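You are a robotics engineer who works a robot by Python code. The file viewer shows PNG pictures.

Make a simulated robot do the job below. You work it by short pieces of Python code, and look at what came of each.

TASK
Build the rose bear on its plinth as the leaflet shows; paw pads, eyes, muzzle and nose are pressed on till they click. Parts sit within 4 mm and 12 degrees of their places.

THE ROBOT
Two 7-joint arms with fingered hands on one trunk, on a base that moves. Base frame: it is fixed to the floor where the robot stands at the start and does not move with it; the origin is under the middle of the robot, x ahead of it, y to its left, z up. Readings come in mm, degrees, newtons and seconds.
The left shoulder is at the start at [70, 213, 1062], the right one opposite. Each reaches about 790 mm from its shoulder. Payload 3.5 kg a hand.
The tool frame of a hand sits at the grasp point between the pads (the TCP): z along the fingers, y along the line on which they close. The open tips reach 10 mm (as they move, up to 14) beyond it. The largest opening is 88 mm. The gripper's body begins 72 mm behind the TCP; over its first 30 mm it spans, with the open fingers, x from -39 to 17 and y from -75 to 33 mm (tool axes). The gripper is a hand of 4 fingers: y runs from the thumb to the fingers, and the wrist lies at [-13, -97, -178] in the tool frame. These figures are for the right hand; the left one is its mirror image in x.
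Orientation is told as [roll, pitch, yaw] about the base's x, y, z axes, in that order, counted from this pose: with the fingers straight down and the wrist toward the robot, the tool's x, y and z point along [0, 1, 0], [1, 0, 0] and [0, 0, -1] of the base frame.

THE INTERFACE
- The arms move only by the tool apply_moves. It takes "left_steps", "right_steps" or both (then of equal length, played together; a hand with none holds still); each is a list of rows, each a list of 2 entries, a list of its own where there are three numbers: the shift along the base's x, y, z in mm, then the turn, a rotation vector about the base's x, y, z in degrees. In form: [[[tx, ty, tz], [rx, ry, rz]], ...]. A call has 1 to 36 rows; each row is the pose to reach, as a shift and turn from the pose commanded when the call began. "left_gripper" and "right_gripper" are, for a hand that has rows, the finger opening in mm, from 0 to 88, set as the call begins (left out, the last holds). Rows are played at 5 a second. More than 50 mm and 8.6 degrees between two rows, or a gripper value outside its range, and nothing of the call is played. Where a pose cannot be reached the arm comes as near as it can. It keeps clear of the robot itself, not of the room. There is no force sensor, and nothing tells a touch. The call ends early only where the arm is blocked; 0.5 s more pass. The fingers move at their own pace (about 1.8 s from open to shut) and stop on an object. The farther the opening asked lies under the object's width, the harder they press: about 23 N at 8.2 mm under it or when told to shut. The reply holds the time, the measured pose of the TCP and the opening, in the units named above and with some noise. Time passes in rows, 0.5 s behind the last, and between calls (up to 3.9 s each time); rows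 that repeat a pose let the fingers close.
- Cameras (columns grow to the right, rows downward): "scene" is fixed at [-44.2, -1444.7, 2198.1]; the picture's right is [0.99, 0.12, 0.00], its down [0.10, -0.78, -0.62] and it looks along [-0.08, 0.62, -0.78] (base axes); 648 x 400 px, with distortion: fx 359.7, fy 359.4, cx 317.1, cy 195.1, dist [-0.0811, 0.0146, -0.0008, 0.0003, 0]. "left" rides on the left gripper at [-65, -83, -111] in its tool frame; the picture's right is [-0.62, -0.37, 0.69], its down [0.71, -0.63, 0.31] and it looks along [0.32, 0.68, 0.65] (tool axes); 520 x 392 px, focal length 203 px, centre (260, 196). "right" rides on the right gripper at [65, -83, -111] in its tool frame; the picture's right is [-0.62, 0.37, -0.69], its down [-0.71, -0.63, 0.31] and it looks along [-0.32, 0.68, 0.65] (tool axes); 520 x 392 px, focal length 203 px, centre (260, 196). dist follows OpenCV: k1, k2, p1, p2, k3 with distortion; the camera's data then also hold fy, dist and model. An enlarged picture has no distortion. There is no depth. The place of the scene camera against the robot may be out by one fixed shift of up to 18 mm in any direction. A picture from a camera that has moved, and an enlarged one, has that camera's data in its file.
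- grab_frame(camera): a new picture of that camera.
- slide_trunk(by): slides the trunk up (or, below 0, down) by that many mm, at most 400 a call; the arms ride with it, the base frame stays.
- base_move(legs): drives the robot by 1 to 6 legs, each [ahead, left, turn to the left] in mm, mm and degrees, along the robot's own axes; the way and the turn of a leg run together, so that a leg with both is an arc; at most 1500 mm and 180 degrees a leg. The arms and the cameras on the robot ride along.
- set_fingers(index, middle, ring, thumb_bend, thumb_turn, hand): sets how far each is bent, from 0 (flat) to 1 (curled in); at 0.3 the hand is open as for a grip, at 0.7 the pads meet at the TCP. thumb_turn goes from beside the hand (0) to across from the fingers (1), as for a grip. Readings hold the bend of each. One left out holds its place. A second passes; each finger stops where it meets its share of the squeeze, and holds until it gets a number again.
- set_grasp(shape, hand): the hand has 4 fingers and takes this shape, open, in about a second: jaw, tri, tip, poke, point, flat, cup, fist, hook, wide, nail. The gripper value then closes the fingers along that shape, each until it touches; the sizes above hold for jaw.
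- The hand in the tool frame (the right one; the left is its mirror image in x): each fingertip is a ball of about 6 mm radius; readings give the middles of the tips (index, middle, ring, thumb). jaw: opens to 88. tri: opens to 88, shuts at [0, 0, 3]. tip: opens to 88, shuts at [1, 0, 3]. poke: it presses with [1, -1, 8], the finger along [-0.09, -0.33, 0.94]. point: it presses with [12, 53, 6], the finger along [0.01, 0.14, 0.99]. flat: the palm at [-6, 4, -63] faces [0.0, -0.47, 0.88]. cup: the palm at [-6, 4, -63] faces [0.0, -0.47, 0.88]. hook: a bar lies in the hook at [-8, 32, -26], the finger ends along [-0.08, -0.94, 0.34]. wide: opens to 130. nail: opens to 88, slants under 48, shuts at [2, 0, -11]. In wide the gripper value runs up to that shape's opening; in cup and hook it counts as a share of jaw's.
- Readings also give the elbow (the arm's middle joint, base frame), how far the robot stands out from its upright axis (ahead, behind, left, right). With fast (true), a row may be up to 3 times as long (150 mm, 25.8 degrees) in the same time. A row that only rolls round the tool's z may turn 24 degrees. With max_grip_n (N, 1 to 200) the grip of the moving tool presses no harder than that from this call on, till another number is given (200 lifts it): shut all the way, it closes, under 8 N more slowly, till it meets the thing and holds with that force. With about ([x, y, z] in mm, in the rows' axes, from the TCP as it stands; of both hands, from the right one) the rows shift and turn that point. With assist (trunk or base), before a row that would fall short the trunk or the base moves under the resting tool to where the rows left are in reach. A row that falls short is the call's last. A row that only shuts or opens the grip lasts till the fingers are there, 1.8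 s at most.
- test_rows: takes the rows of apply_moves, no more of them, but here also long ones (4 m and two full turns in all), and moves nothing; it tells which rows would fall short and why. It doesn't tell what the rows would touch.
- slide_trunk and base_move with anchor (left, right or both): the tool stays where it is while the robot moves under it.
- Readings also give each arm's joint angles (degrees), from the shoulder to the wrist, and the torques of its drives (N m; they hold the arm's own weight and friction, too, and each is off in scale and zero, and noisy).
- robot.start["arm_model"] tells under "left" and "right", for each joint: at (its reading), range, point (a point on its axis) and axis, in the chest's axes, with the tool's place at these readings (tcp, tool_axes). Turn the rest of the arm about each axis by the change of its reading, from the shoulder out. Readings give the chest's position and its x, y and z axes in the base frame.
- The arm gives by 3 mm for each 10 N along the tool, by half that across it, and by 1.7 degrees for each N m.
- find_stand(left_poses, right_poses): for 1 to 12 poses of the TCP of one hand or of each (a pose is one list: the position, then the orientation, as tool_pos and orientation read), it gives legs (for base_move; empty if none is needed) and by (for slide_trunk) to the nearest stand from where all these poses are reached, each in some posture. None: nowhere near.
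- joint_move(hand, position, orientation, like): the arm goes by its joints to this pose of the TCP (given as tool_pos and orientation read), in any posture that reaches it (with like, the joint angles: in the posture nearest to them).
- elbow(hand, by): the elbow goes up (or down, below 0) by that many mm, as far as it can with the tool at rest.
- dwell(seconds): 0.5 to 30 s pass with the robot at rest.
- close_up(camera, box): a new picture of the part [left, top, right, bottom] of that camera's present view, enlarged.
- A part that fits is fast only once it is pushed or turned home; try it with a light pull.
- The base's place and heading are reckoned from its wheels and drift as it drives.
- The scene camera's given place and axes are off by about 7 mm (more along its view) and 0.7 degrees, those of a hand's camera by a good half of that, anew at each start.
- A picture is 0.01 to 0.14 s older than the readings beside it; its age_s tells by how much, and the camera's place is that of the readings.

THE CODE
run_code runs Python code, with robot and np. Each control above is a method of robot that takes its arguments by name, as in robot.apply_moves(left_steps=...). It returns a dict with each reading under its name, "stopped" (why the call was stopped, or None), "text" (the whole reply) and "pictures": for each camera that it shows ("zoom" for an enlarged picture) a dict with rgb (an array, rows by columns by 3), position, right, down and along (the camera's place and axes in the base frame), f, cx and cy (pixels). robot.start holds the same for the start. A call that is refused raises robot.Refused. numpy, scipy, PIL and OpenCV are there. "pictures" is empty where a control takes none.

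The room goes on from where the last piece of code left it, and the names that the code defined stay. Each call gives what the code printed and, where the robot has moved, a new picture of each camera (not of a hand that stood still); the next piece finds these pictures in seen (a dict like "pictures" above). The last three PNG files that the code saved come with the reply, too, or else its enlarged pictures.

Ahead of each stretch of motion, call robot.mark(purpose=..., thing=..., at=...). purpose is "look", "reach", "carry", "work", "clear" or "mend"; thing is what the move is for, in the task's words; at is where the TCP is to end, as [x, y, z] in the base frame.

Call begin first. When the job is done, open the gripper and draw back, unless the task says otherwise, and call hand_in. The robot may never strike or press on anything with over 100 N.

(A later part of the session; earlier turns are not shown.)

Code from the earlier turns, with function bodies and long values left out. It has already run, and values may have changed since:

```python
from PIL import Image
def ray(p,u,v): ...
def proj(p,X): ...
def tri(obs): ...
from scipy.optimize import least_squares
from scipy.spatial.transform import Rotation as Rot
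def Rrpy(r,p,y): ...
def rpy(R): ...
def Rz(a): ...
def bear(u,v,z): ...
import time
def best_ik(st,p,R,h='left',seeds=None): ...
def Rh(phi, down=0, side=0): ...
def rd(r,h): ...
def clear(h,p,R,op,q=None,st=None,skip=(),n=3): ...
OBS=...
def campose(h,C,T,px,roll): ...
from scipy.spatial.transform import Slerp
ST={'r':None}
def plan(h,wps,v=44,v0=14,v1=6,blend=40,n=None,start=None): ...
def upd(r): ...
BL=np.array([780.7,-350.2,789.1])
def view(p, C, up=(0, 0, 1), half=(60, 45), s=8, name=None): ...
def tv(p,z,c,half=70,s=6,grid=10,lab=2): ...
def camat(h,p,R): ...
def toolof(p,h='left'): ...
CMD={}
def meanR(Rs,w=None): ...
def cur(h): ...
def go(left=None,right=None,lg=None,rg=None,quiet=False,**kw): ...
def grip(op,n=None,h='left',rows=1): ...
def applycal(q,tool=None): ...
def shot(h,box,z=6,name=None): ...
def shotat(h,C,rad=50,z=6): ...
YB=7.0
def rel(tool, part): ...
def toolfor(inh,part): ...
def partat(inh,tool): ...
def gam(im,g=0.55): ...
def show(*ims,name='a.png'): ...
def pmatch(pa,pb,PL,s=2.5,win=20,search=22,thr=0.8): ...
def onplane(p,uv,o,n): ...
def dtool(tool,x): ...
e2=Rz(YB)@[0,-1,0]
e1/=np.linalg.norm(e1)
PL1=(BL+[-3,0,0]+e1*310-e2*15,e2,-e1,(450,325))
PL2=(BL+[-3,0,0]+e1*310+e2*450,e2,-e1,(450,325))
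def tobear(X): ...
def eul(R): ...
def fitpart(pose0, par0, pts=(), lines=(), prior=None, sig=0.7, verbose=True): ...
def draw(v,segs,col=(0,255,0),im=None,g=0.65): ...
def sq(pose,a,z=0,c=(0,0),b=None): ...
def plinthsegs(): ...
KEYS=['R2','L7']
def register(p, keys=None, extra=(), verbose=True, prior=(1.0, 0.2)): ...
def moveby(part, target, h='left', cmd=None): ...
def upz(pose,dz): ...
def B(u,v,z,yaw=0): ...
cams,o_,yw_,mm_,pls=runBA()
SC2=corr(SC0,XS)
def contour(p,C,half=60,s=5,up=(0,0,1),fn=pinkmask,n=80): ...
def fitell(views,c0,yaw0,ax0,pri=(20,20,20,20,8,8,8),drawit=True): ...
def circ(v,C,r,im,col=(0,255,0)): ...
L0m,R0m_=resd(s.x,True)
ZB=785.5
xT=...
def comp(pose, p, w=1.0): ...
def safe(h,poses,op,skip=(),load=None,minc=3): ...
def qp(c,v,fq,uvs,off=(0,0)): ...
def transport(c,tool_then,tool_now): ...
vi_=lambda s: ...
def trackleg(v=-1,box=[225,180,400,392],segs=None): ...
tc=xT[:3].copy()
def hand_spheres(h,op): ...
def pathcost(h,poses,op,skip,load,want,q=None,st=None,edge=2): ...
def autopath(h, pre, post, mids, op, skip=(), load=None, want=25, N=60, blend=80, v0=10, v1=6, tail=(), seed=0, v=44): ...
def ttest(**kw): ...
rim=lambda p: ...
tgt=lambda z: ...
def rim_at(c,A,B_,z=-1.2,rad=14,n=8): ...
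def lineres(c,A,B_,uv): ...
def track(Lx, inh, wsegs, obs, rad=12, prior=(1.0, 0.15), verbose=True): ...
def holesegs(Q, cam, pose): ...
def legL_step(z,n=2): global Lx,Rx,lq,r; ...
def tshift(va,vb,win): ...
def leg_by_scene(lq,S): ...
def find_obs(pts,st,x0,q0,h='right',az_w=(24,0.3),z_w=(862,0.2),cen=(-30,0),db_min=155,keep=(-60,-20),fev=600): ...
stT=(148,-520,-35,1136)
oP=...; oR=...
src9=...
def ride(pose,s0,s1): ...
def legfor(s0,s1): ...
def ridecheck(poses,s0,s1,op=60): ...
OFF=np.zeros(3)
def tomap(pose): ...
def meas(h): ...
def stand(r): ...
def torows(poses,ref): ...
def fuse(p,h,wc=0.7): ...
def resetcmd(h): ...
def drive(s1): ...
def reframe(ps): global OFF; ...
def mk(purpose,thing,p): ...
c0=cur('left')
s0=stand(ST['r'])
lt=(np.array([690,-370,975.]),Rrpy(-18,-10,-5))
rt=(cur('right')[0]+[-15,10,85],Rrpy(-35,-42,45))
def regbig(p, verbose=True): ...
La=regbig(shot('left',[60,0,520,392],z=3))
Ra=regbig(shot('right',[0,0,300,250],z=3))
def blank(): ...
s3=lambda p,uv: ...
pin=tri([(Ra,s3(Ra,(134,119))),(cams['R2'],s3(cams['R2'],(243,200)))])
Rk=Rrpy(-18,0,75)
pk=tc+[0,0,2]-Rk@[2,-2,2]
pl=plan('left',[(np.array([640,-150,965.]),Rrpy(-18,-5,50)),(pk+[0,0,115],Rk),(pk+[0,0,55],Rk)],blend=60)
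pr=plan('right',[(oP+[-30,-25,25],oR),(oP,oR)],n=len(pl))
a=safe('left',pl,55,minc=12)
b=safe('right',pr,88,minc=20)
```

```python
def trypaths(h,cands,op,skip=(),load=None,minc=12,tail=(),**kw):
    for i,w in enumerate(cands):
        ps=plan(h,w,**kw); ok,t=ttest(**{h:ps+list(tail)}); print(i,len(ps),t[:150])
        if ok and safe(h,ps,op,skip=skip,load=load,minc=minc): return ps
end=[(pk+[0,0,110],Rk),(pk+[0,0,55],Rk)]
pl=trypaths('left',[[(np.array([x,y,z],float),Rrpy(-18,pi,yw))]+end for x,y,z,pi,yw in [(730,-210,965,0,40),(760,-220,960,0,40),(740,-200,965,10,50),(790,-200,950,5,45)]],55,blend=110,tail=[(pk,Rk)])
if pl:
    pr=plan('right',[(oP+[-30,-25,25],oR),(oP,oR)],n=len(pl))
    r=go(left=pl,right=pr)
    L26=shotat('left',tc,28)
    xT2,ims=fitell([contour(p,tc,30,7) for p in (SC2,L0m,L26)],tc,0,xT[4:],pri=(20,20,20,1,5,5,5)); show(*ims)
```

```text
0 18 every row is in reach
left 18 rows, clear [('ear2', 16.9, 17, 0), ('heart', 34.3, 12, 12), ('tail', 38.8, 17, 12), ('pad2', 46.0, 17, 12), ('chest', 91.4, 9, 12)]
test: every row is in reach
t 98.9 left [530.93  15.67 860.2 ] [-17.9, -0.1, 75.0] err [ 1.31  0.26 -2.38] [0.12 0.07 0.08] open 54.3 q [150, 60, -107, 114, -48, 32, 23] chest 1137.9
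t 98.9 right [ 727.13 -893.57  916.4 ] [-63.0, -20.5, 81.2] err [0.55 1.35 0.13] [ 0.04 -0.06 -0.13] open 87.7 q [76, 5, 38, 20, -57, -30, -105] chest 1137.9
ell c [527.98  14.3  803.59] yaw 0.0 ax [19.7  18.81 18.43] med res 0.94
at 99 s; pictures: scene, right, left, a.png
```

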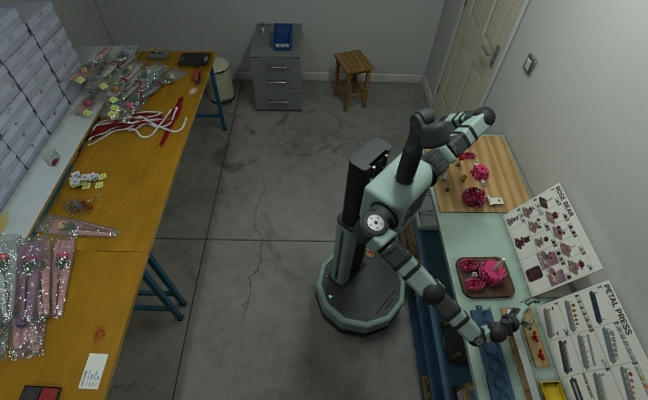

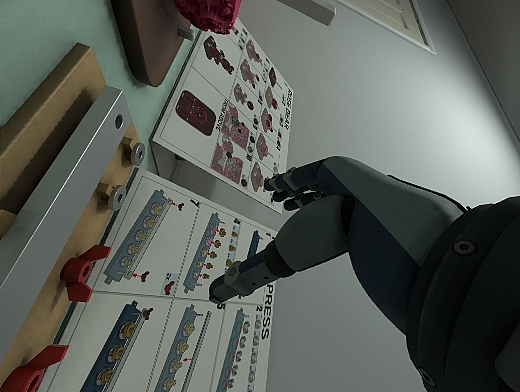

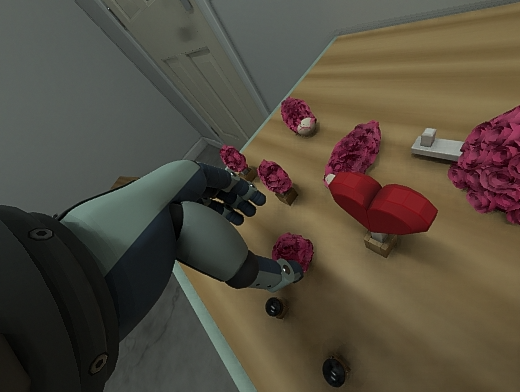

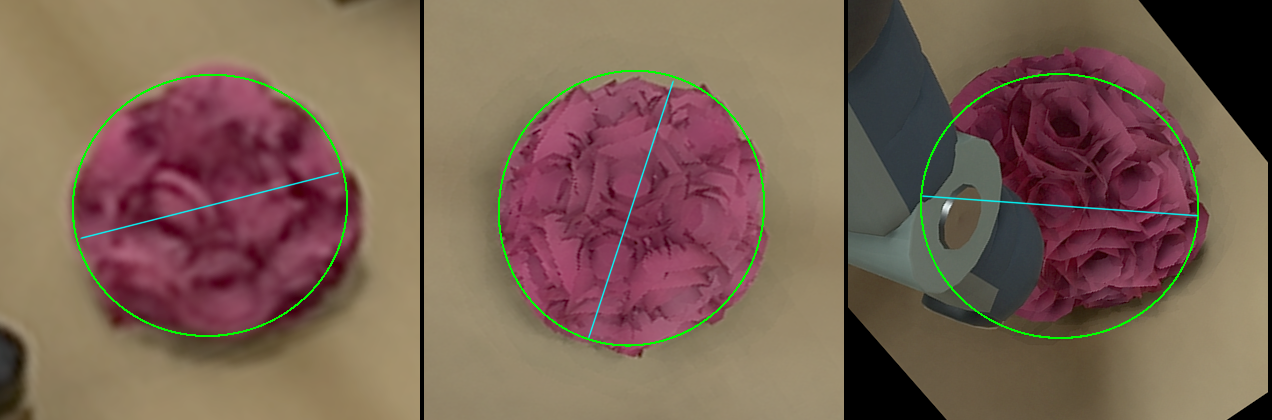

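```python
L26w=shot('left',[210,80,520,392],z=5)
v=view(L26,tc,half=(30,30),s=7); tcen=onplane(v,np.array([[1062-848,180.]]),np.array([0,0,803.3]),np.array([0,0,1.]))[0]; print(tcen,L26['tool'][0]-L26['cmd'][0])
tc=tcen; pk=tc+[0,0,2]-Rk@[2,-2,2]
t=comp((pk,Rk),L26); print(clear('left',pk,Rk,54,skip=['tail'],n=3))
r=go(left=plan('left',[upz(t,30),t],v=14,v0=8,v1=4))
L27=shot('left',[205,185,320,290])
r=grip(0,12,rows=4)
L28=shot('left',[205,185,320,290])
ims=[]
for p in (L27,L28): v=view(p,tc,half=(35,35),s=8); ims.append(circ(v,tc,19,gam(v['rgb'])))
show(*ims)
```

```text
[528.07  18.53 803.3 ] [ 0.81  0.01 -1.49]
[(6.1, 'board', 12), (11.6, 'table', 12), (15.5, 'ear2', 0)]
t 100.4 left [529.43  20.37 807.6 ] [-18.0, -0.1, 75.0] err [ 0.41  0.25 -1.71] [ 0.1  -0.03  0.08] open 54.3 q [147, 68, -99, 108, -43, 36, 25] chest 1137.7
t 102.5 open 28.7 tips [[-5.0, 18.5, 2.2], [10.7, 19.7, 2.9], [22.6, 13.2, 0.0], [0.0, -22.3, 2.4]]
at 103 s; pictures: scene, left, a.png
```

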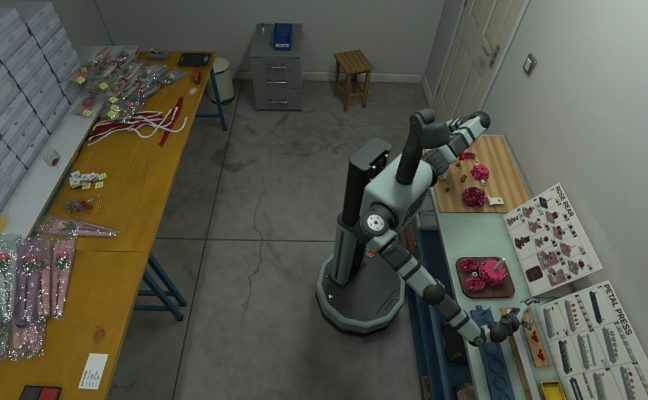

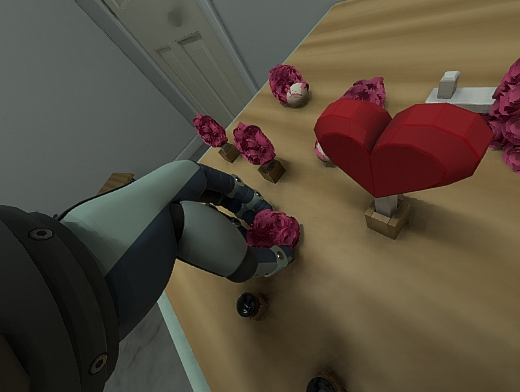

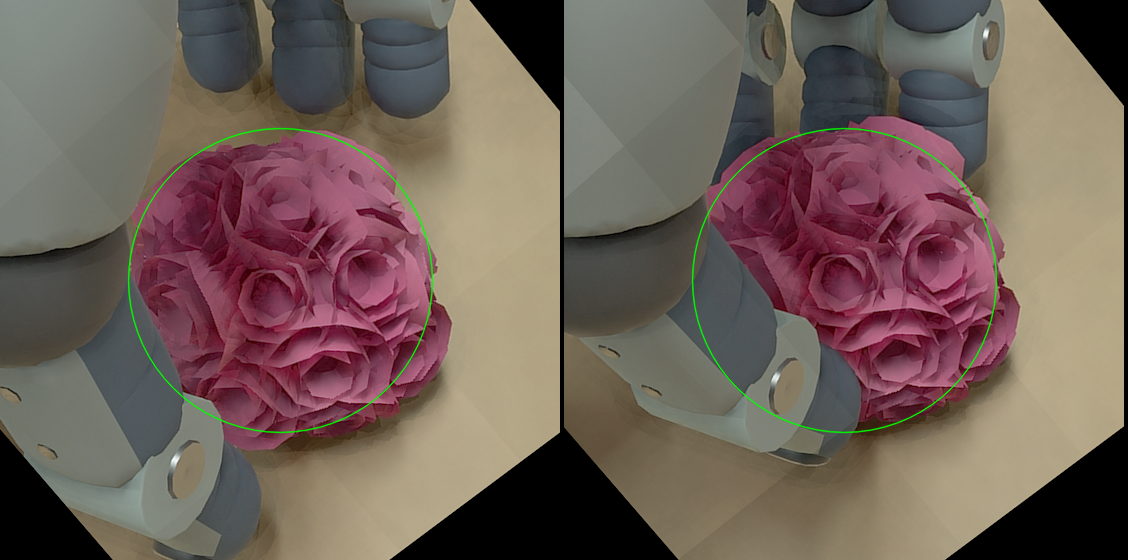

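```python
L28w=shot('left',[185,50,520,392],z=5)
tcen=tc+Rk@[0,2,0]
INH=rel(L28['tool'],(tcen*[1,1,0]+[0,0,ZB+0.5],Rz(75))); load=[(*(INH[0]+INH[1]@[0,0,17]),20)]; OBS.pop('tail')
s1p=(bear(72,45,170),Rz(-20)); s1=toolfor(INH,s1p); print(proj(camat('right',*meas('right')),[s1p[0],s1p[0]+[0,0,35]]))
c0=cur('left')
pl=trypaths('left',[[upz(c0,125),(np.array([x,y,z],float),Rrpy(-18,0,yw)),(np.array([x2,-470,985.]),Rrpy(-18,0,yw2)),s1] for x,y,z,yw,x2,yw2 in [(730,-210,970,42,760,0),(760,-220,965,40,775,-5)]],30,load=load,blend=80,v0=10,minc=5)
if pl:
    mk('carry','tail of the bear',toolfor(INH,(bear(mm_[7],0,0),Rz(YB-80)))[0])
    r=go(left=pl); print(r['left_fingertips'])
    L29=register(shot('left',[60,0,520,392],z=3)); R16=register(shot('right',[130,0,380,260]))
    tp=partat(INH,L29['tool']); vA=view(R16,tp[0]+[0,0,10],half=(25,22),s=18)
    show(draw(vA,sq(tp,8.4),g=0.5))
```

```text
[[309.97  62.17]
 [331.31  71.76]]
0 24 every row is in reach
left 24 rows, clear [('board', 17.1, 0, 12), ('ear2', 20.4, 0, 1), ('pad2', 20.5, 0, 13), ('table', 22.6, 0, 12), ('L:ear2', 30.8, 2, 0)]
test: every row is in reach
t 108.3 left [ 714.79 -632.18  987.8 ] [-18.0, 0.0, -19.8] err [ 2.57 -0.09 -1.71] [-0.03  0.12  0.23] open 27.0 q [145, -14, -31, 119, -38, 10, 21] chest 1138.1
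[[-5.0, 18.0, 4.0], [9.1, 19.9, 2.8], [22.6, 13.2, 0.0], [0.0, -22.3, 2.4]]
reg left 349 d [-0.02  0.78 -1.   -0.03  0.12  0.02] rms 0.06 true-cmd [ 1.3   0.79 -2.41] [-0.12  0.28  0.25]
reg right 288 d [-0.29  0.76 -0.68  0.09  0.07  0.06] rms 0.09 true-cmd [0.4  0.55 0.07] [0.17 0.04 0.01]
at 108 s; pictures: scene, left, a.png
```

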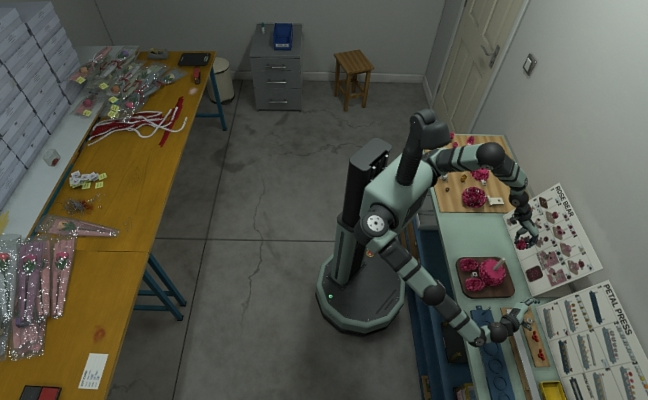

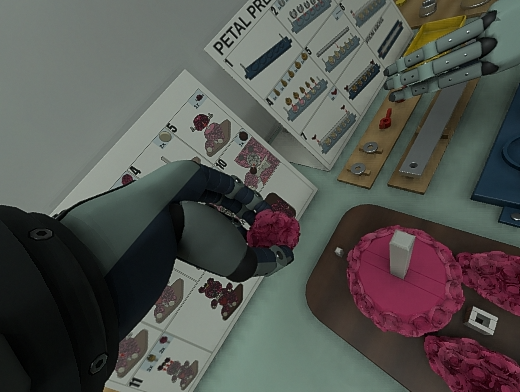

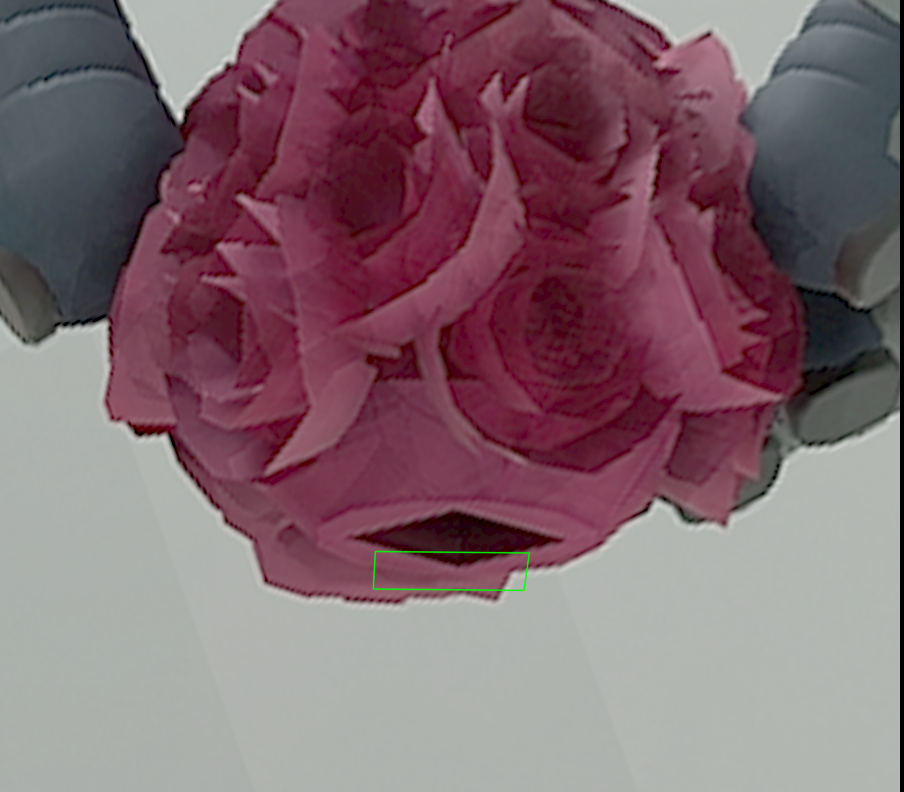

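```python
tU=lambda p:[(i*p[0]/2,j*p[0]/2,0) for i,j in [(1,1),(1,-1),(-1,-1),(-1,1)]]
tp0=(tp[0],Rz(21.9))
# corners: far, right, near, left
ptsA=qp(R16,vA,tU,[(463,567),(566,539),(456,511),(353,538)])
tp1,tpar=fitpart(tp0,[8.4],ptsA,prior=[2,2,2,2,2,8,.05])
INH=rel(L29['tool'],tp1); L29t=L29['tool']
s2=moveby(tp1,(bear(mm_[7],3,150),Rz(21.9-42)))
pl=plan('left',[s2],v0=14)
if safe('left',pl,28,load=[(*(INH[0]+INH[1]@[0,0,15]),20)],minc=5):
    r=go(left=pl)
    L30=register(shot('left',[60,0,520,392],z=3)); R17=register(shot('right',[130,0,380,260]))
    tp=partat(INH,L30['tool']); vA2=view(R17,tp[0]+[0,0,6],half=(20,14),s=24)
    show(draw(vA2,sq(tp,8.4),g=0.5),gam(vA2['rgb'],.5))
```

```text
bear [ 73.69  45.25 169.38] eul [-0.    0.83 14.1 ] par [8.39] 
 sd [0.68 1.74 0.48 1.03 1.05 0.93 0.05] res [ 0.2  0.1 -0.1  0.2  0.   0.  -0.1 -0.3]
left 9 rows, clear [('L:post', 48.6, 7, 0), ('post', 56.7, 7, 18), ('L:belly', 87.4, 8, 0), ('belly', 101.5, 8, 18), ('L:pegT', 130.4, 8, 0)]
test: every row is in reach
t 110.7 left [ 718.84 -672.48  967.9 ] [-17.4, -0.8, -62.0] err [ 0.68  0.08 -2.2 ] [-0.08 -0.01  0.05] open 27.0 q [133, 3, -27, 94, -56, -10, -12] chest 1138.2
reg left 228 d [ 0.22  0.58 -1.08 -0.04  0.14  0.02] rms 0.09 true-cmd [ 0.43  0.9  -2.46] [-0.18  0.15  0.05]
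reg right 290 d [-0.17  0.84 -0.69  0.08  0.07  0.06] rms 0.09 true-cmd [0.82 0.63 0.01] [0.16 0.04 0.01]
at 111 s; pictures: scene, left, a.png
```

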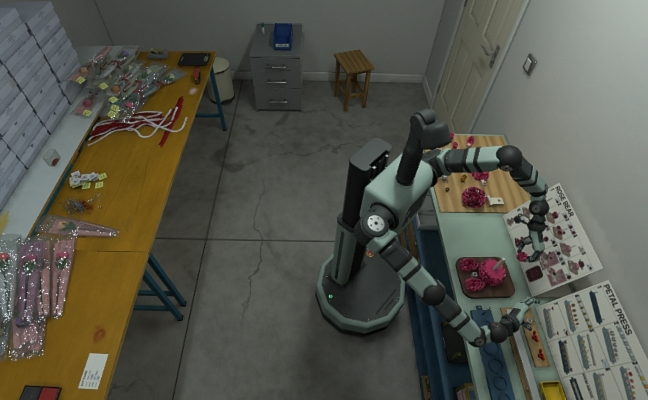

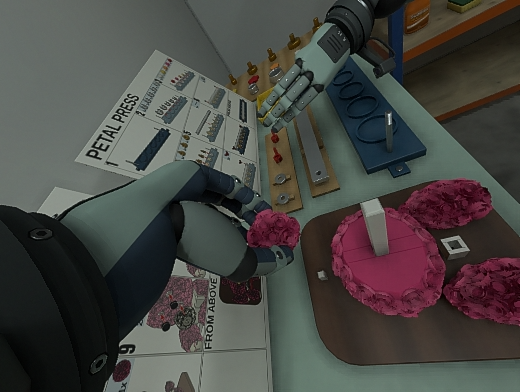

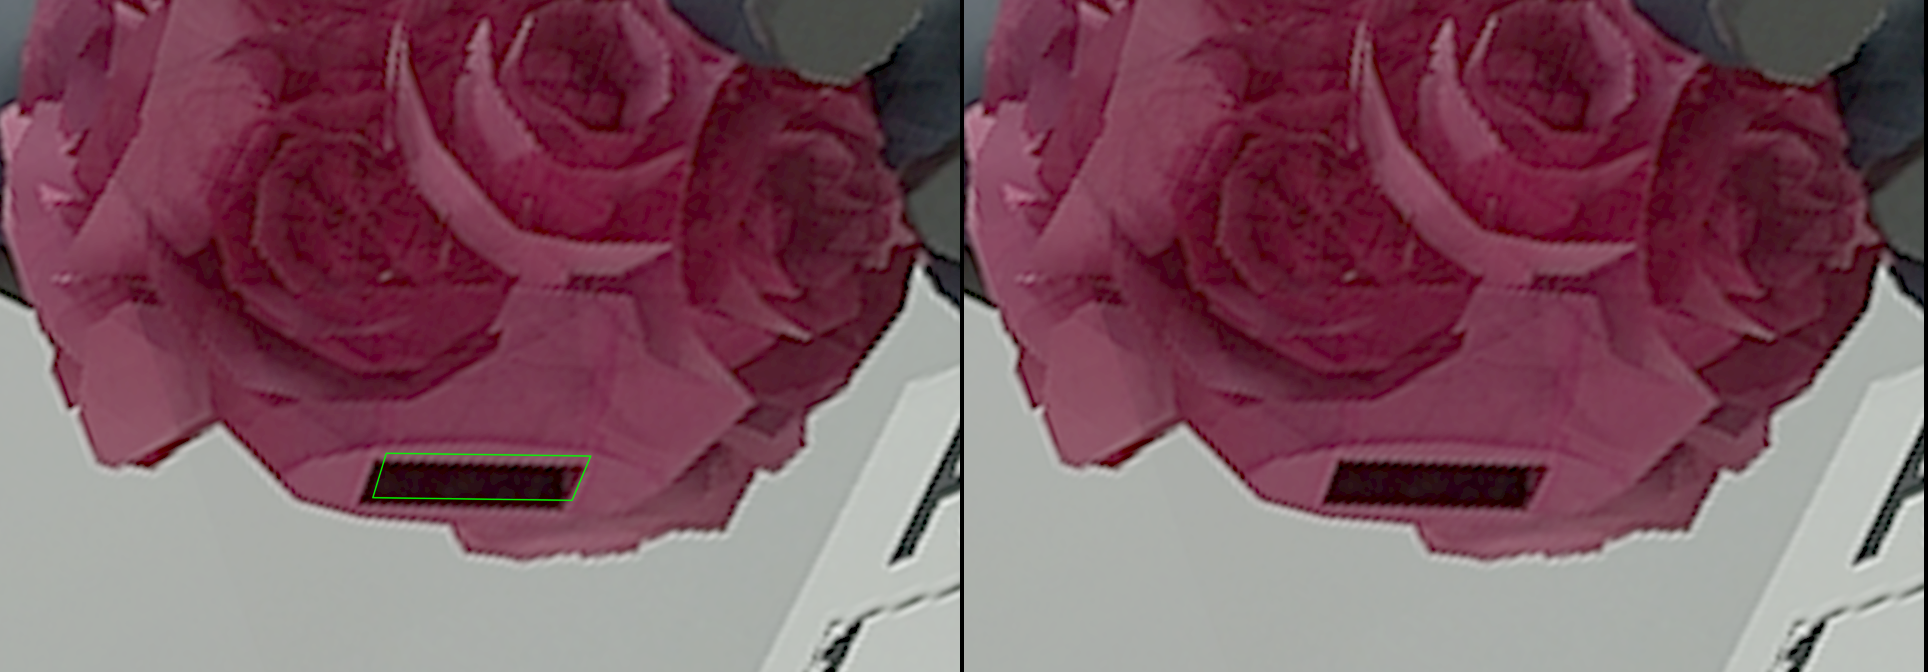

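```python
R16t=transport(R16,L29t,L30['tool'])
pts=[(R16t,f,uv) for c,f,uv in ptsA]+qp(R17,vA2,tU,[(1527,508),(1548,466),(1337,461),(1323,503)],(964,0))
tp2,tpar=fitpart(tp,[8.4],pts,prior=[5,5,5,2,2,8,.1])
INH=rel(L30['tool'],tp2); tgt=lambda z:B(mm_[7],0,z,0)
OBS['belly']=('ell',bear(0,0,33),(48.5,52,43),YB)
hov=moveby(tp2,tgt(21)); print(rpy(hov[1]),clear('left',*moveby(tp2,tgt(0)),28,skip=['pegT'],n=3),clear('left',*moveby(tp2,tgt(0)),38,skip=['pegT'],n=3))
pl=plan('left',[upz(hov,70),upz(hov,10),hov],blend=30,v0=12,v1=2.5)
if safe('left',pl,28,minc=1):
    r=go(left=pl); print(r['left_fingertips'])
    L31=register(shot('left',[60,0,520,392],z=3)); R18=register(shot('right',[130,0,380,260]))
    tp=partat(INH,L31['tool']); print(tobear(tp[0])-[mm_[7],0,0],eul(tp[1]))
    show(draw(view(R18,tp[0]+[0,0,8],half=(45,30),s=11),sq(tp,8.4)+plinthsegs(),g=.5),draw(view(L31,bear(40,0,50),half=(70,55),s=6),sq(tp,8.4)+plinthsegs()+sq(B(0,0,61.7),12.7)))
```

```text
bear [ 73.14   3.97 149.58] eul [  0.16   0.11 -27.97] par [8.43] 
 sd [0.11 0.12 0.08 0.84 0.82 0.68 0.07] res [-0.4 -0.3 -1.   0.1 -0.6 -0.2 -0.3 -0.7  0.6 -0.1  1.  -0.4  0.4  0.6  0.2  0.5]
[-17.42  -0.91 -34.01] [(3.5, 'belly', 19), (8.3, 'plinth', 12), (9.6, 'post', 27)] [(1.9, 'belly', 19), (9.0, 'plinth', 12), (9.6, 'post', 27)]
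left 9 rows, clear [('belly', 5.9, 8, 18), ('post', 13.2, 8, 27), ('pegT', 21.9, 8, 6), ('plinth', 29.3, 8, 12), ('leaflet', 110.5, 3, 13)]
test: every row is in reach
t 112.8 left [ 720.55 -675.08  839.1 ] [-17.2, -1.0, -34.3] err [-0.03  1.23 -2.42] [ 0.14 -0.2  -0.21] open 27.0 q [120, -4, -20, 103, -35, 21, 6] chest 1138.1
[[-5.7, 17.9, 2.5], [9.2, 19.6, 2.6], [22.6, 13.2, 0.0], [0.0, -22.3, 2.4]]
reg left 213 d [-0.01 -0.69 -0.46 -0.06  0.03 -0.05] rms 0.07 true-cmd [-0.31  0.32 -1.9 ] [ 0.07 -0.1  -0.21]
reg right 266 d [-0.26  0.81 -0.73  0.08  0.07  0.06] rms 0.09 true-cmd [ 0.73  0.52 -0.13] [0.17 0.04 0.01]
[-0.28 -0.52 21.56] [ 0.28 -0.2  -0.26]
at 113 s; pictures: scene, left, a.png
```

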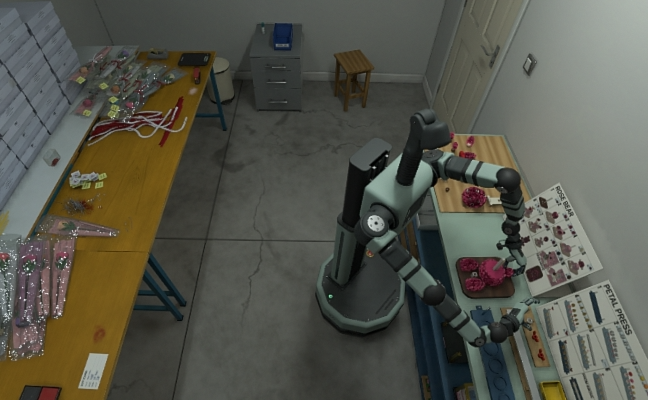

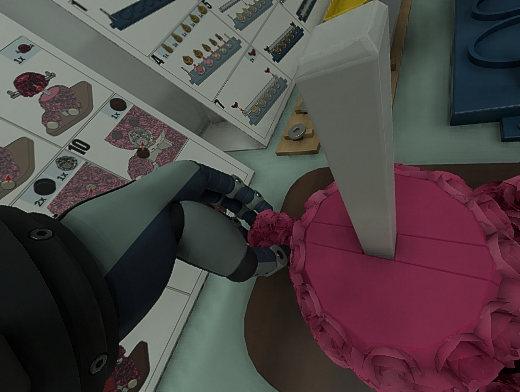

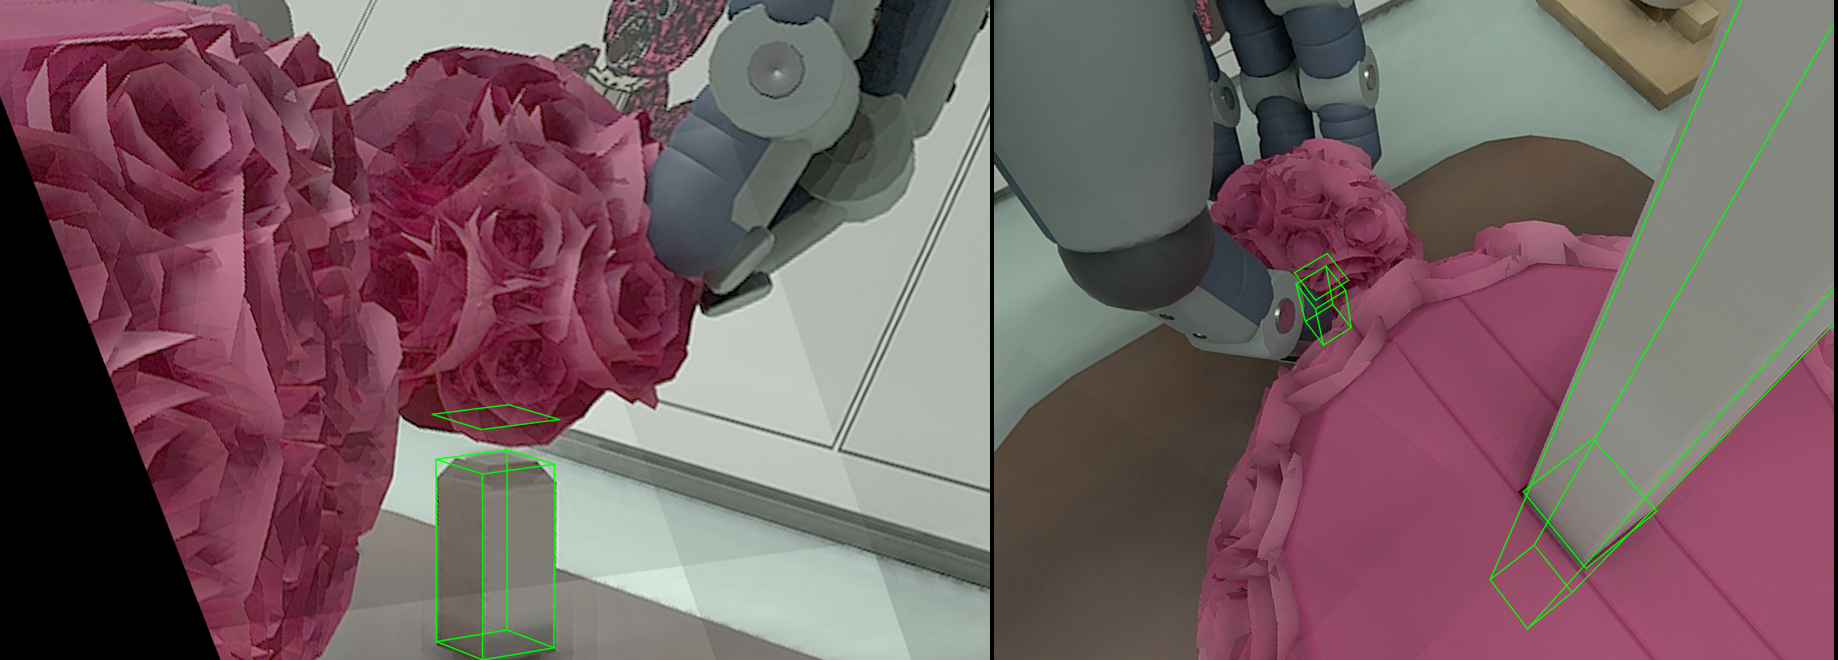

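```python
def slip(pa,pb,Ct,half=9,s=10):
    # shift of the held part between two pictures of the same hand camera, in mm
    I=(np.zeros(3),np.eye(3)); a=view(applycal(pa,I),Ct,half=(half+6,half+6),s=s); b=view(applycal(pb,I),Ct,half=(half+6,half+6),s=s)
    d,mx=tshift(a,b,(6*s,6*s,(6+2*half)*s,(6+2*half)*s)); print('slip',d/s,mx); return np.linalg.norm(d)/s
def stepto(part,target,n=3,h='left'):
    t1=moveby(part,target,h); c0=cur(h); d=t1[0]-c0[0]; ax=target[1][:,2]; along=ax*(d@ax); lat=d-along
    return [(c0[0]+lat*min(1,2*k/n)+along*k/n,t1[1]) for k in range(1,n+1)]
Lz0=shot('left',[235,195,322,260])
r=go(left=stepto(tp,tgt(12.5),4))
L32=register(shot('left',[60,0,520,392],z=3)); Lz1=shot('left',[235,195,322,260]); tp=partat(INH,L32['tool']); print(tobear(tp[0])-[mm_[7],0,0],eul(tp[1]))
sl=slip(Lz0,Lz1,INH[0]+INH[1]@[0,0,18],7)
if sl<0.8 and tobear(tp[0])[2]<14.5:
    r=go(left=plan('left',[moveby(tp,tgt(0))],v=4,v0=4,v1=2))
    L33=register(shot('left',[60,0,520,392],z=3)); Lz2=shot('left',[235,195,322,260]); tp=partat(INH,L33['tool']); print(tobear(tp[0])-[mm_[7],0,0],eul(tp[1])); slip(Lz0,Lz2,INH[0]+INH[1]@[0,0,18],7)
R19=register(shot('right',[130,0,380,260]),verbose=False)
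show(draw(view(R19,bear(mm_[7],0,15),half=(40,25),s=10),sq(tp,8.4)+plinthsegs(),g=.5))
```

```text
t 113.9 left [ 722.54 -674.07  831.1 ] [-18.0, -0.9, -33.8] err [ 1.69  1.56 -1.36] [-0.16  0.18  0.01] open 27.0 q [118, -3, -20, 102, -35, 22, 5] chest 1137.9
reg left 201 d [-0.58  0.49 -0.68 -0.01  0.05 -0.02] rms 0.08 true-cmd [-0.17  0.87 -2.07] [-0.19  0.19  0.02]
[ 0.1   0.46 12.33] [-0.22  0.33  0.23]
slip [0. 0.] 0.92
t 115.0 left [ 721.65 -675.47  817.8 ] [-17.7, -1.1, -33.8] err [ 0.95  0.73 -2.33] [-0.29  0.14  0.24] open 27.0 q [116, -3, -20, 101, -34, 23, 5] chest 1137.9
reg left 185 d [-0.28  0.9  -0.3   0.04 -0.05 -0.05] rms 0.07 true-cmd [ 0.33  1.37 -1.67] [-0.34  0.06  0.23]
[0.59 0.35 0.4 ] [-0.17 -0.11  0.21]
slip [-0.1 -0.1] 0.69
at 115 s; pictures: scene, left, a.png
```

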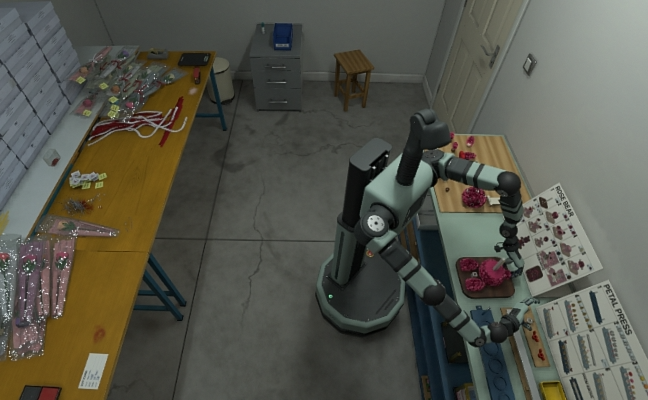

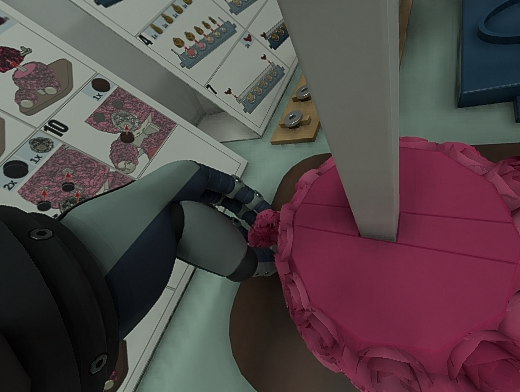

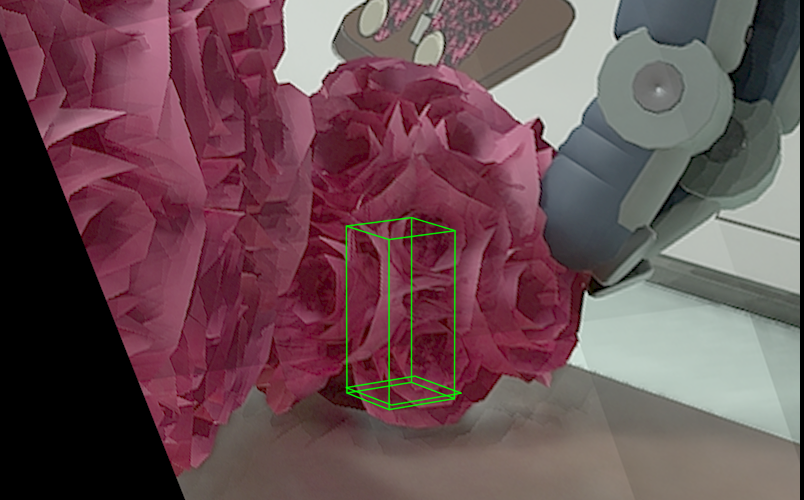

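```python
mk('clear','tail of the bear',cur('left')[0]); r=grip(39)
OBS['tail']=('ell',bear(mm_[7],0,15),(18,18,18),0); OBS.pop('pegT')
seedsUp=[[135,0,45,100,55,15,-50],[110,20,20,100,20,30,-90],[80,10,60,90,0,90,-140]]
t0=time.time()
for st in [(bx,by,hd,tz) for bx,by,hd in [(40,-550,-15),(0,-540,-12),(30,-520,-8),(-20,-560,-10),(50,-570,-5),(0,-500,-15)] for tz in [1000,1136]]:
    o=[]
    for p in [bear(-165,46,20),bear(-120,46,20),bear(-120,-46,20),bear(-50,-20,185),bear(-100,20,185),bear(-70,0,150)]:
        m,q=best_ik(st,p,Rh(90,0),seeds=seedsUp); o.append(int(m))
    k=[int(best_ik(st,p,Rrpy(0,0,8))[0]) for p in [(465,138,808),(484,-7,806),(510,-226,808)]]
    print(st,o,k)
print(time.time()-t0); blank()
```

```text
t 116.4 open 37.9 tips [[-5.0, 24.3, 3.3], [9.2, 25.0, 2.8], [24.2, 23.4, 0.4], [0.2, -26.7, 2.2]]
(40, -550, -15, 1000) [5, 13, 15, 23, 17, 25] [16, 21, 10]
(40, -550, -15, 1136) [4, 11, 5, 16, 19, 20] [28, 30, 18]
(0, -540, -12, 1000) [16, 22, 13, 21, 23, 20] [25, 20, 18]
(0, -540, -12, 1136) [11, 6, 2, 17, 16, 15] [31, 29, 26]
(30, -520, -8, 1000) [15, 15, 7, 16, 31, 16] [16, 20, 13]
(30, -520, -8, 1136) [4, 1, -1, 12, 18, 11] [29, 28, 21]
(-20, -560, -10, 1000) [18, 16, 12, 21, 26, 20] [19, 18, 19]
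(-20, -560, -10, 1136) [8, 4, 2, 16, 18, 14] [12, 28, 33]
(50, -570, -5, 1000) [10, 16, 9, 19, 21, 18] [27, 19, 15]
(50, -570, -5, 1136) [6, 5, -1, 13, 15, 10] [40, 28, 23]
(0, -500, -15, 1000) [16, 19, 12, 19, 19, 19] [16, 21, 14]
(0, -500, -15, 1136) [9, 7, 1, 17, 16, 16] [30, 30, 22]
3.2081336975097656
at 116 s; pictures: scene, left, a.png
```

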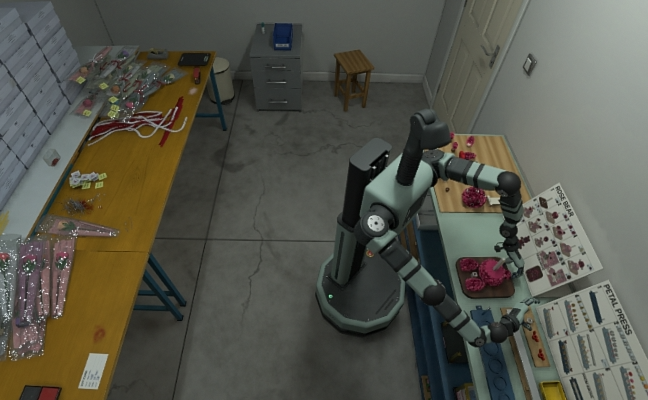

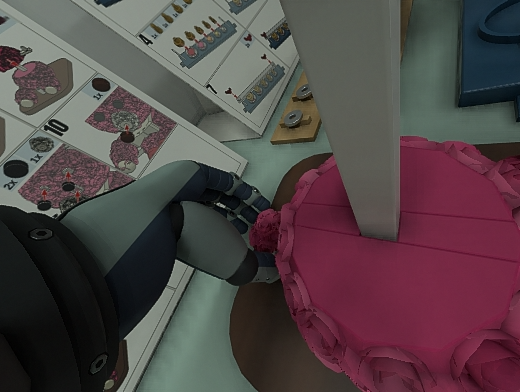

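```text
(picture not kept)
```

```python
def emu(poses,st):
    s0=stand(ST['r']); return [upz(ride(p,st,s0),s0[3]-st[3]) for p in poses]
def emutest(h,wps,st,first=()):
    ps=list(first)+emu(wps,st); return ttest(**{h:ps})
c0=cur('left'); Rk=Rrpy(0,0,YB)
def padseq(pp,v,phi,dn=0):
    Rp=Rh(phi,dn); pp=np.array(pp,float)
    return [(pp+[0,0,70],Rk),(pp,Rk),(pp+[0,0,70],Rk),(np.array([520,-330,915.]),Slerp([0,1],Rot.from_matrix([Rk,Rp]))(0.45).as_matrix()),(bear(-175,v+60,50),Rp),(bear(-160,v,20),Rp),(bear(-116,v,20),Rp),(bear(-175,v+30,40),Rp)]
for st in [(0,-540,-12,1000),(0,-540,-12,1060),(0,-540,-12,1136),(-30,-560,-12,1030),(-20,-580,-18,1030),(-40,-520,-15,1030),(20,-560,-15,960)]:
    for phi in (90,100):
        first=[upz(c0,170),(np.array([700,-350,980.]),Rrpy(-10,0,-10))]
        print(st,phi,[emutest('left',padseq(pp,v,phi),st,first)[1][:135].replace('left hand would fall short: ','') for pp,v in [((465,138,808),46),((473,71,808),-46)]])
blank()
```

```text
(0, -540, -12, 1000) 90 ["row 6, 7, 8, 9, 10 (row 6: the arm would meet the robot's body; short by 46.0 mm and 5.0 degrees; another p", 'row 6, 7, 8, 9, 10 (row 6: joint 4, 5 at its end (1 is at the shoulder); short by 12.0 mm and 2.0 degrees; ']
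(0, -540, -12, 1000) 100 ["row 6, 7, 8, 9, 10 (row 6: the arm would meet the robot's body; short by 24.0 mm and 3.0 degrees; another p", 'row 7, 8, 9, 10 (row 7: joint 4, 5 at its end (1 is at the shoulder); short by 363.0 mm and 68.0 degrees; a']
(0, -540, -12, 1060) 90 ["row 6, 7, 8, 9, 10 (row 6: the arm would meet the robot's body; short by 18.0 mm and 2.0 degrees; another p", "row 6, 7, 8, 9, 10 (row 6: the arm would meet the robot's body; short by 10.0 mm and 1.0 degrees; another p"]
(0, -540, -12, 1060) 100 ["row 7, 8, 9, 10 (row 7: the arm would meet the robot's body; short by 284.0 mm and 68.0 degrees; another po", 'row 7, 8, 9, 10 (row 7: joint 4, 5 at its end (1 is at the shoulder); short by 353.0 mm and 66.0 degrees; a']
(0, -540, -12, 1136) 90 ['every row is in reach', 'every row is in reach']
(0, -540, -12, 1136) 100 ['every row is in reach', "row 7 (row 7: the arm can't take that pose from this posture; short by 363.0 mm and 67.0 degrees; another p"]
(-30, -560, -12, 1030) 90 ["row 7, 8, 9, 10 (row 7: the arm would meet the robot's body; short by 240.0 mm and 55.0 degrees; another po", "row 7, 8, 9, 10 (row 7: the arm would meet the robot's body; short by 253.0 mm and 45.0 degrees; another po"]
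(-30, -560, -12, 1030) 100 ["row 7, 8, 9, 10 (row 7: the arm would meet the robot's body; short by 241.0 mm and 59.0 degrees; another po", "row 7, 8, 9, 10 (row 7: the arm would meet the robot's body; short by 214.0 mm and 40.0 degrees; another po"]
(-20, -580, -18, 1030) 90 ['row 3, 4, 5, 7, 8, 9, 10 (row 3: joint 1 at its end (1 is at the shoulder); short by 6.0 mm and 0.0 degrees', 'row 7, 8, 9, 10 (row 7: joint 4 at its end (1 is at the shoulder); short by 370.0 mm and 66.0 degrees; anot']
(-20, -580, -18, 1030) 100 ['row 3, 4, 5, 7, 8, 9, 10 (row 3: joint 1 at its end (1 is at the shoulder); short by 6.0 mm and 0.0 degrees', 'row 7, 8, 9, 10 (row 7: joint 4 at its end (1 is at the shoulder); short by 363.0 mm and 68.0 degrees; anot']
(-40, -520, -15, 1030) 90 ["row 6, 7, 8, 9, 10 (row 6: the arm would meet the robot's body; short by 7.0 mm and 1.0 degrees; another po", "row 7, 8, 9, 10 (row 7: the arm would meet the robot's body; short by 242.0 mm and 43.0 degrees; another po"]
(-40, -520, -15, 1030) 100 ["row 7, 8, 9, 10 (row 7: the arm would meet the robot's body; short by 278.0 mm and 67.0 degrees; another po", "row 7, 8, 9, 10 (row 7: the arm would meet the robot's body; short by 195.0 mm and 36.0 degrees; another po"]
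(20, -560, -15, 960) 90 ['row 6, 7, 8, 9, 10 (row 6: joint 3, 4, 5 at its end (1 is at the shoulder); short by 72.0 mm and 8.0 degree', 'row 6, 7, 8, 9, 10 (row 6: joint 4 at its end (1 is at the shoulder); short by 68.0 mm and 9.0 degrees; ano']
(20, -560, -15, 960) 100 ['row 6, 7, 8, 9, 10 (row 6: joint 3, 4, 5 at its end (1 is at the shoulder); short by 81.0 mm and 10.0 degre', 'row 6, 7, 8, 9, 10 (row 6: joint 4 at its end (1 is at the shoulder); short by 57.0 mm and 8.0 degrees; ano']
at 116 s; pictures: scene, a.png
```

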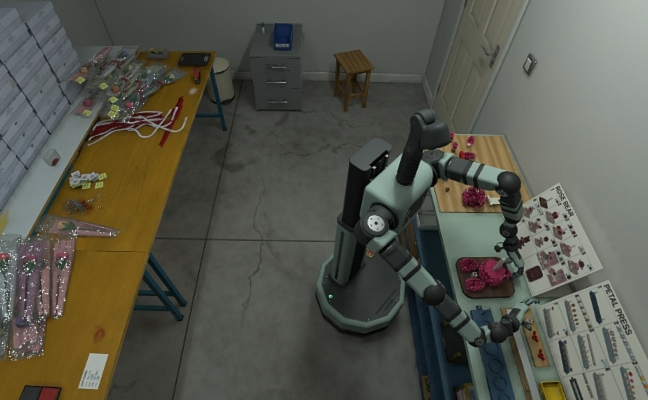

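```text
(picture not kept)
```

```python
def padseq(pp,v,phi,mid=(590,-330,925),f=0.45,wig=1):
    Rp=Rh(phi); pp=np.array(pp,float); Rv=lambda v:Rot.from_rotvec(np.radians(v)).as_matrix()
    W=[(bear(-113,v-6,14),Rv([0,-6*wig,0])@Rp),(bear(-113,v+6,14),Rv([0,6*wig,0])@Rp),(bear(-113,v-6,14),Rv([0,0,6*wig])@Rp),(bear(-113,v-6,14),Rv([0,0,-6*wig])@Rp),(bear(-113,v,14),Rv([8*wig,0,0])@Rp),(bear(-113,v,14),Rv([-8*wig,0,0])@Rp)]
    return [(pp+[0,0,70],Rk),(pp,Rk),(pp+[0,0,70],Rk),(np.array(mid,float),Slerp([0,1],Rot.from_matrix([Rk,Rp]))(f).as_matrix()),(bear(-165,v+70,50),Rp),(bear(-150,v,20),Rp),(bear(-116,v,20),Rp)]+W+[(bear(-165,v+30,40),Rp)]
for st in [(0,-540,-12,1138),(15,-560,-15,1138),(-25,-560,-12,1138),(0,-580,-18,1138),(0,-560,-15,1090),(0,-560,-15,1180)]:
    print(st,[emutest('left',padseq(pp,v,90),st,first)[1][:135].replace('left hand would fall short: ','') for pp,v in [((465,138,808),46),((473,71,808),-46)]])
blank()
```

```text
(0, -540, -12, 1138) ['every row is in reach', 'every row is in reach']
(15, -560, -15, 1138) ['row 7 (row 7: joint 6 at its end (1 is at the shoulder); short by 25.0 mm and 5.0 degrees; another posture ', 'every row is in reach']
(-25, -560, -12, 1138) ['row 4, 7, 8, 9, 10, 11, 12, 13, 14 (row 4: the arm is stretched; short by 15.0 mm and 0.0 degrees; another ', 'every row is in reach']
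(0, -580, -18, 1138) ['row 4, 5, 7, 8, 9, 10, 11, 12, 13, 14, 15, 16 (row 4: the arm is stretched; short by 58.0 mm and 0.0 degree', 'every row is in reach']
(0, -560, -15, 1090) ['every row is in reach', 'every row is in reach']
(0, -560, -15, 1180) ['row 4, 5 (row 4: the arm is stretched; short by 59.0 mm and 0.0 degrees; another posture of the arm reaches', 'every row is in reach']
at 116 s; pictures: scene, a.png
```

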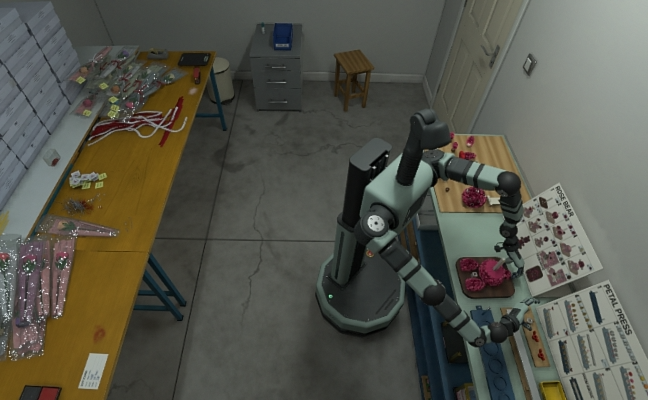

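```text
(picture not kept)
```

```python
stB=(0,-530,-12,1138); s0=stand(ST['r'])
pts=np.array([bear(-175,46,20),bear(-170,-46,20),bear(-117,65,0),bear(-117,-65,0),bear(-117,46,45),bear(-100,-46,45),BL+e1*100+e2*60,BL+e1*230+e2*200])
p,R=campose('right',bear(-230,-225,40),bear(-115,0,30),(130,130),-45)
oP,oR=find_obs(pts,stB,np.r_[p,rpy(R)],[60,30,60,70,-50,-30,-80],az_w=(62,1),z_w=(835,0.2),cen=(-120,0),db_min=135,keep=(-150,-40),fev=900)
blank()
```

```text
[ 542.3 -916.   909.5  -63.   -55.   102.2] vis 18.0 m 25 e 0.0 cl (29.8, 'press', 18) db 135 az 62 cam [-260. -265.   41.] [  49.   34.  118.   27.  -40.  -86. -113.]
at 116 s; pictures: a.png
```

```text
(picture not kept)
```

```python
c0=cur('left'); pad1=np.array([465,139,807.]); pad2=np.array([473,72,807.])
lt=ride((pad1+[20,-40,150],Rk),stB,s0); rt=ride((oP+[-25,-10,45],oR),stB,s0); print(lt[0],rt[0],rpy(rt[1]))
pl=plan('left',[(c0[0]+Rz(YB)@[6,0,60],c0[1]),(c0[0]+Rz(YB)@[12,20,165],c0[1]),(np.array([770,-400,985.]),Rrpy(-8,0,-22)),lt],blend=60,v0=8)
pr=plan('right',[(cur('right')[0]+[-70,-50,45],cur('right')[1]),rt],n=len(pl))
a=safe('left',pl,38,minc=0); b=safe('right',pr,88,minc=20); w=ridecheck({'left':lt,'right':rt},s0,stB); print([clear('left',*pl[i],38,n=2) for i in range(6)]); blank()
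```

```text
[ 841.88 -128.51  957.  ] [  475.72 -1086.41   954.45] [-63.04 -54.96  79.46]
left 20 rows, clear [('tail', 2.8, 0, 18), ('belly', 3.4, 0, 18), ('post', 9.7, 0, 27), ('plinth', 16.5, 0, 12), ('leaflet', 42.6, 12, 13)]
test: every row is in reach
right 20 rows, clear [('press', 32.7, 0, 27), ('presspin', 66.5, 0, 27), ('table', 84.2, 0, 27), ('belly', 148.4, 0, 1), ('legR', 204.6, 6, 1)]
test: every row is in reach
ride [-136.6, -68.5, 22.7] {'left': (63.1, 'wall', 13), 'right': (86.2, 'press', 18), 'base u': 79}
[[(2.8, 'tail', 18), (3.4, 'belly', 18)], [(6.6, 'belly', 18), (14.0, 'tail', 18)], [(26.5, 'belly', 18), (42.9, 'post', 27)], [(54.0, 'post', 19), (61.4, 'belly', 18)], [(62.0, 'post', 18), (97.1, 'belly', 18)], [(85.2, 'post', 18), (117.5, 'leaflet', 13)]]
at 116 s; pictures: scene, a.png
```

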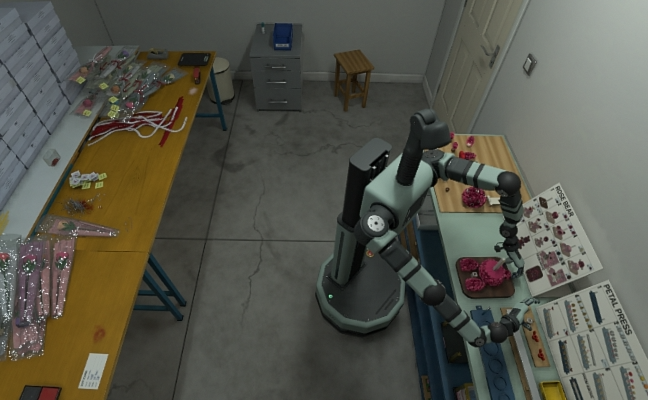

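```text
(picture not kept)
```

```python
mk('clear','tail of the bear',lt[0])
r=go(left=pl,right=pr)
mk('reach','paw pad',pad1)
r=drive(stB)
r=upd(robot.set_grasp(shape='tri',hand='left')); print(r['left_fingertips']); NORING=True
Ra=regbig(shot('right',[0,0,330,280],z=3)); reframe([Ra])
La=shot('left',[230,120,520,392],z=4)
show(tv(La,809,(470,100),75,6))
```

```text
t 121.4 left [ 842.13 -128.72  956.2 ] [-0.1, -0.2, -15.0] err [ 0.25 -0.21 -0.8 ] [-0.15 -0.17 -0.02] open 37.9 q [147, 53, -68, 64, -48, -22, -20] chest 1137.0
t 121.4 right [  475.79 -1086.     954.9 ] [-63.2, -54.9, 79.6] err [0.06 0.41 0.45] [-0.08 -0.08  0.09] open 87.7 q [51, 43, 107, 39, -63, -75, -91] chest 1137.0
stand [   2.7 -526.   -12.6 1136.8] None
[[-6.4, 46.0, 4.3], [7.6, 48.6, 3.7], [21.4, -6.3, -42.0], [-0.4, -50.5, 1.0]]
coarse 131 [ 0.33  2.54 -0.4   0.04  0.02  0.36]
reg right 283 d [ 0.34  0.11 -0.01  0.01 -0.    0.02] rms 0.04 true-cmd [ 0.44  2.69 -0.28] [0.05 0.01 0.38]
reframe [-5.41 -0.76  0.38] OFF [-5.44 -3.09  0.45] res [0. 0. 0.]
at 124 s; pictures: scene, right, left, a.png
```

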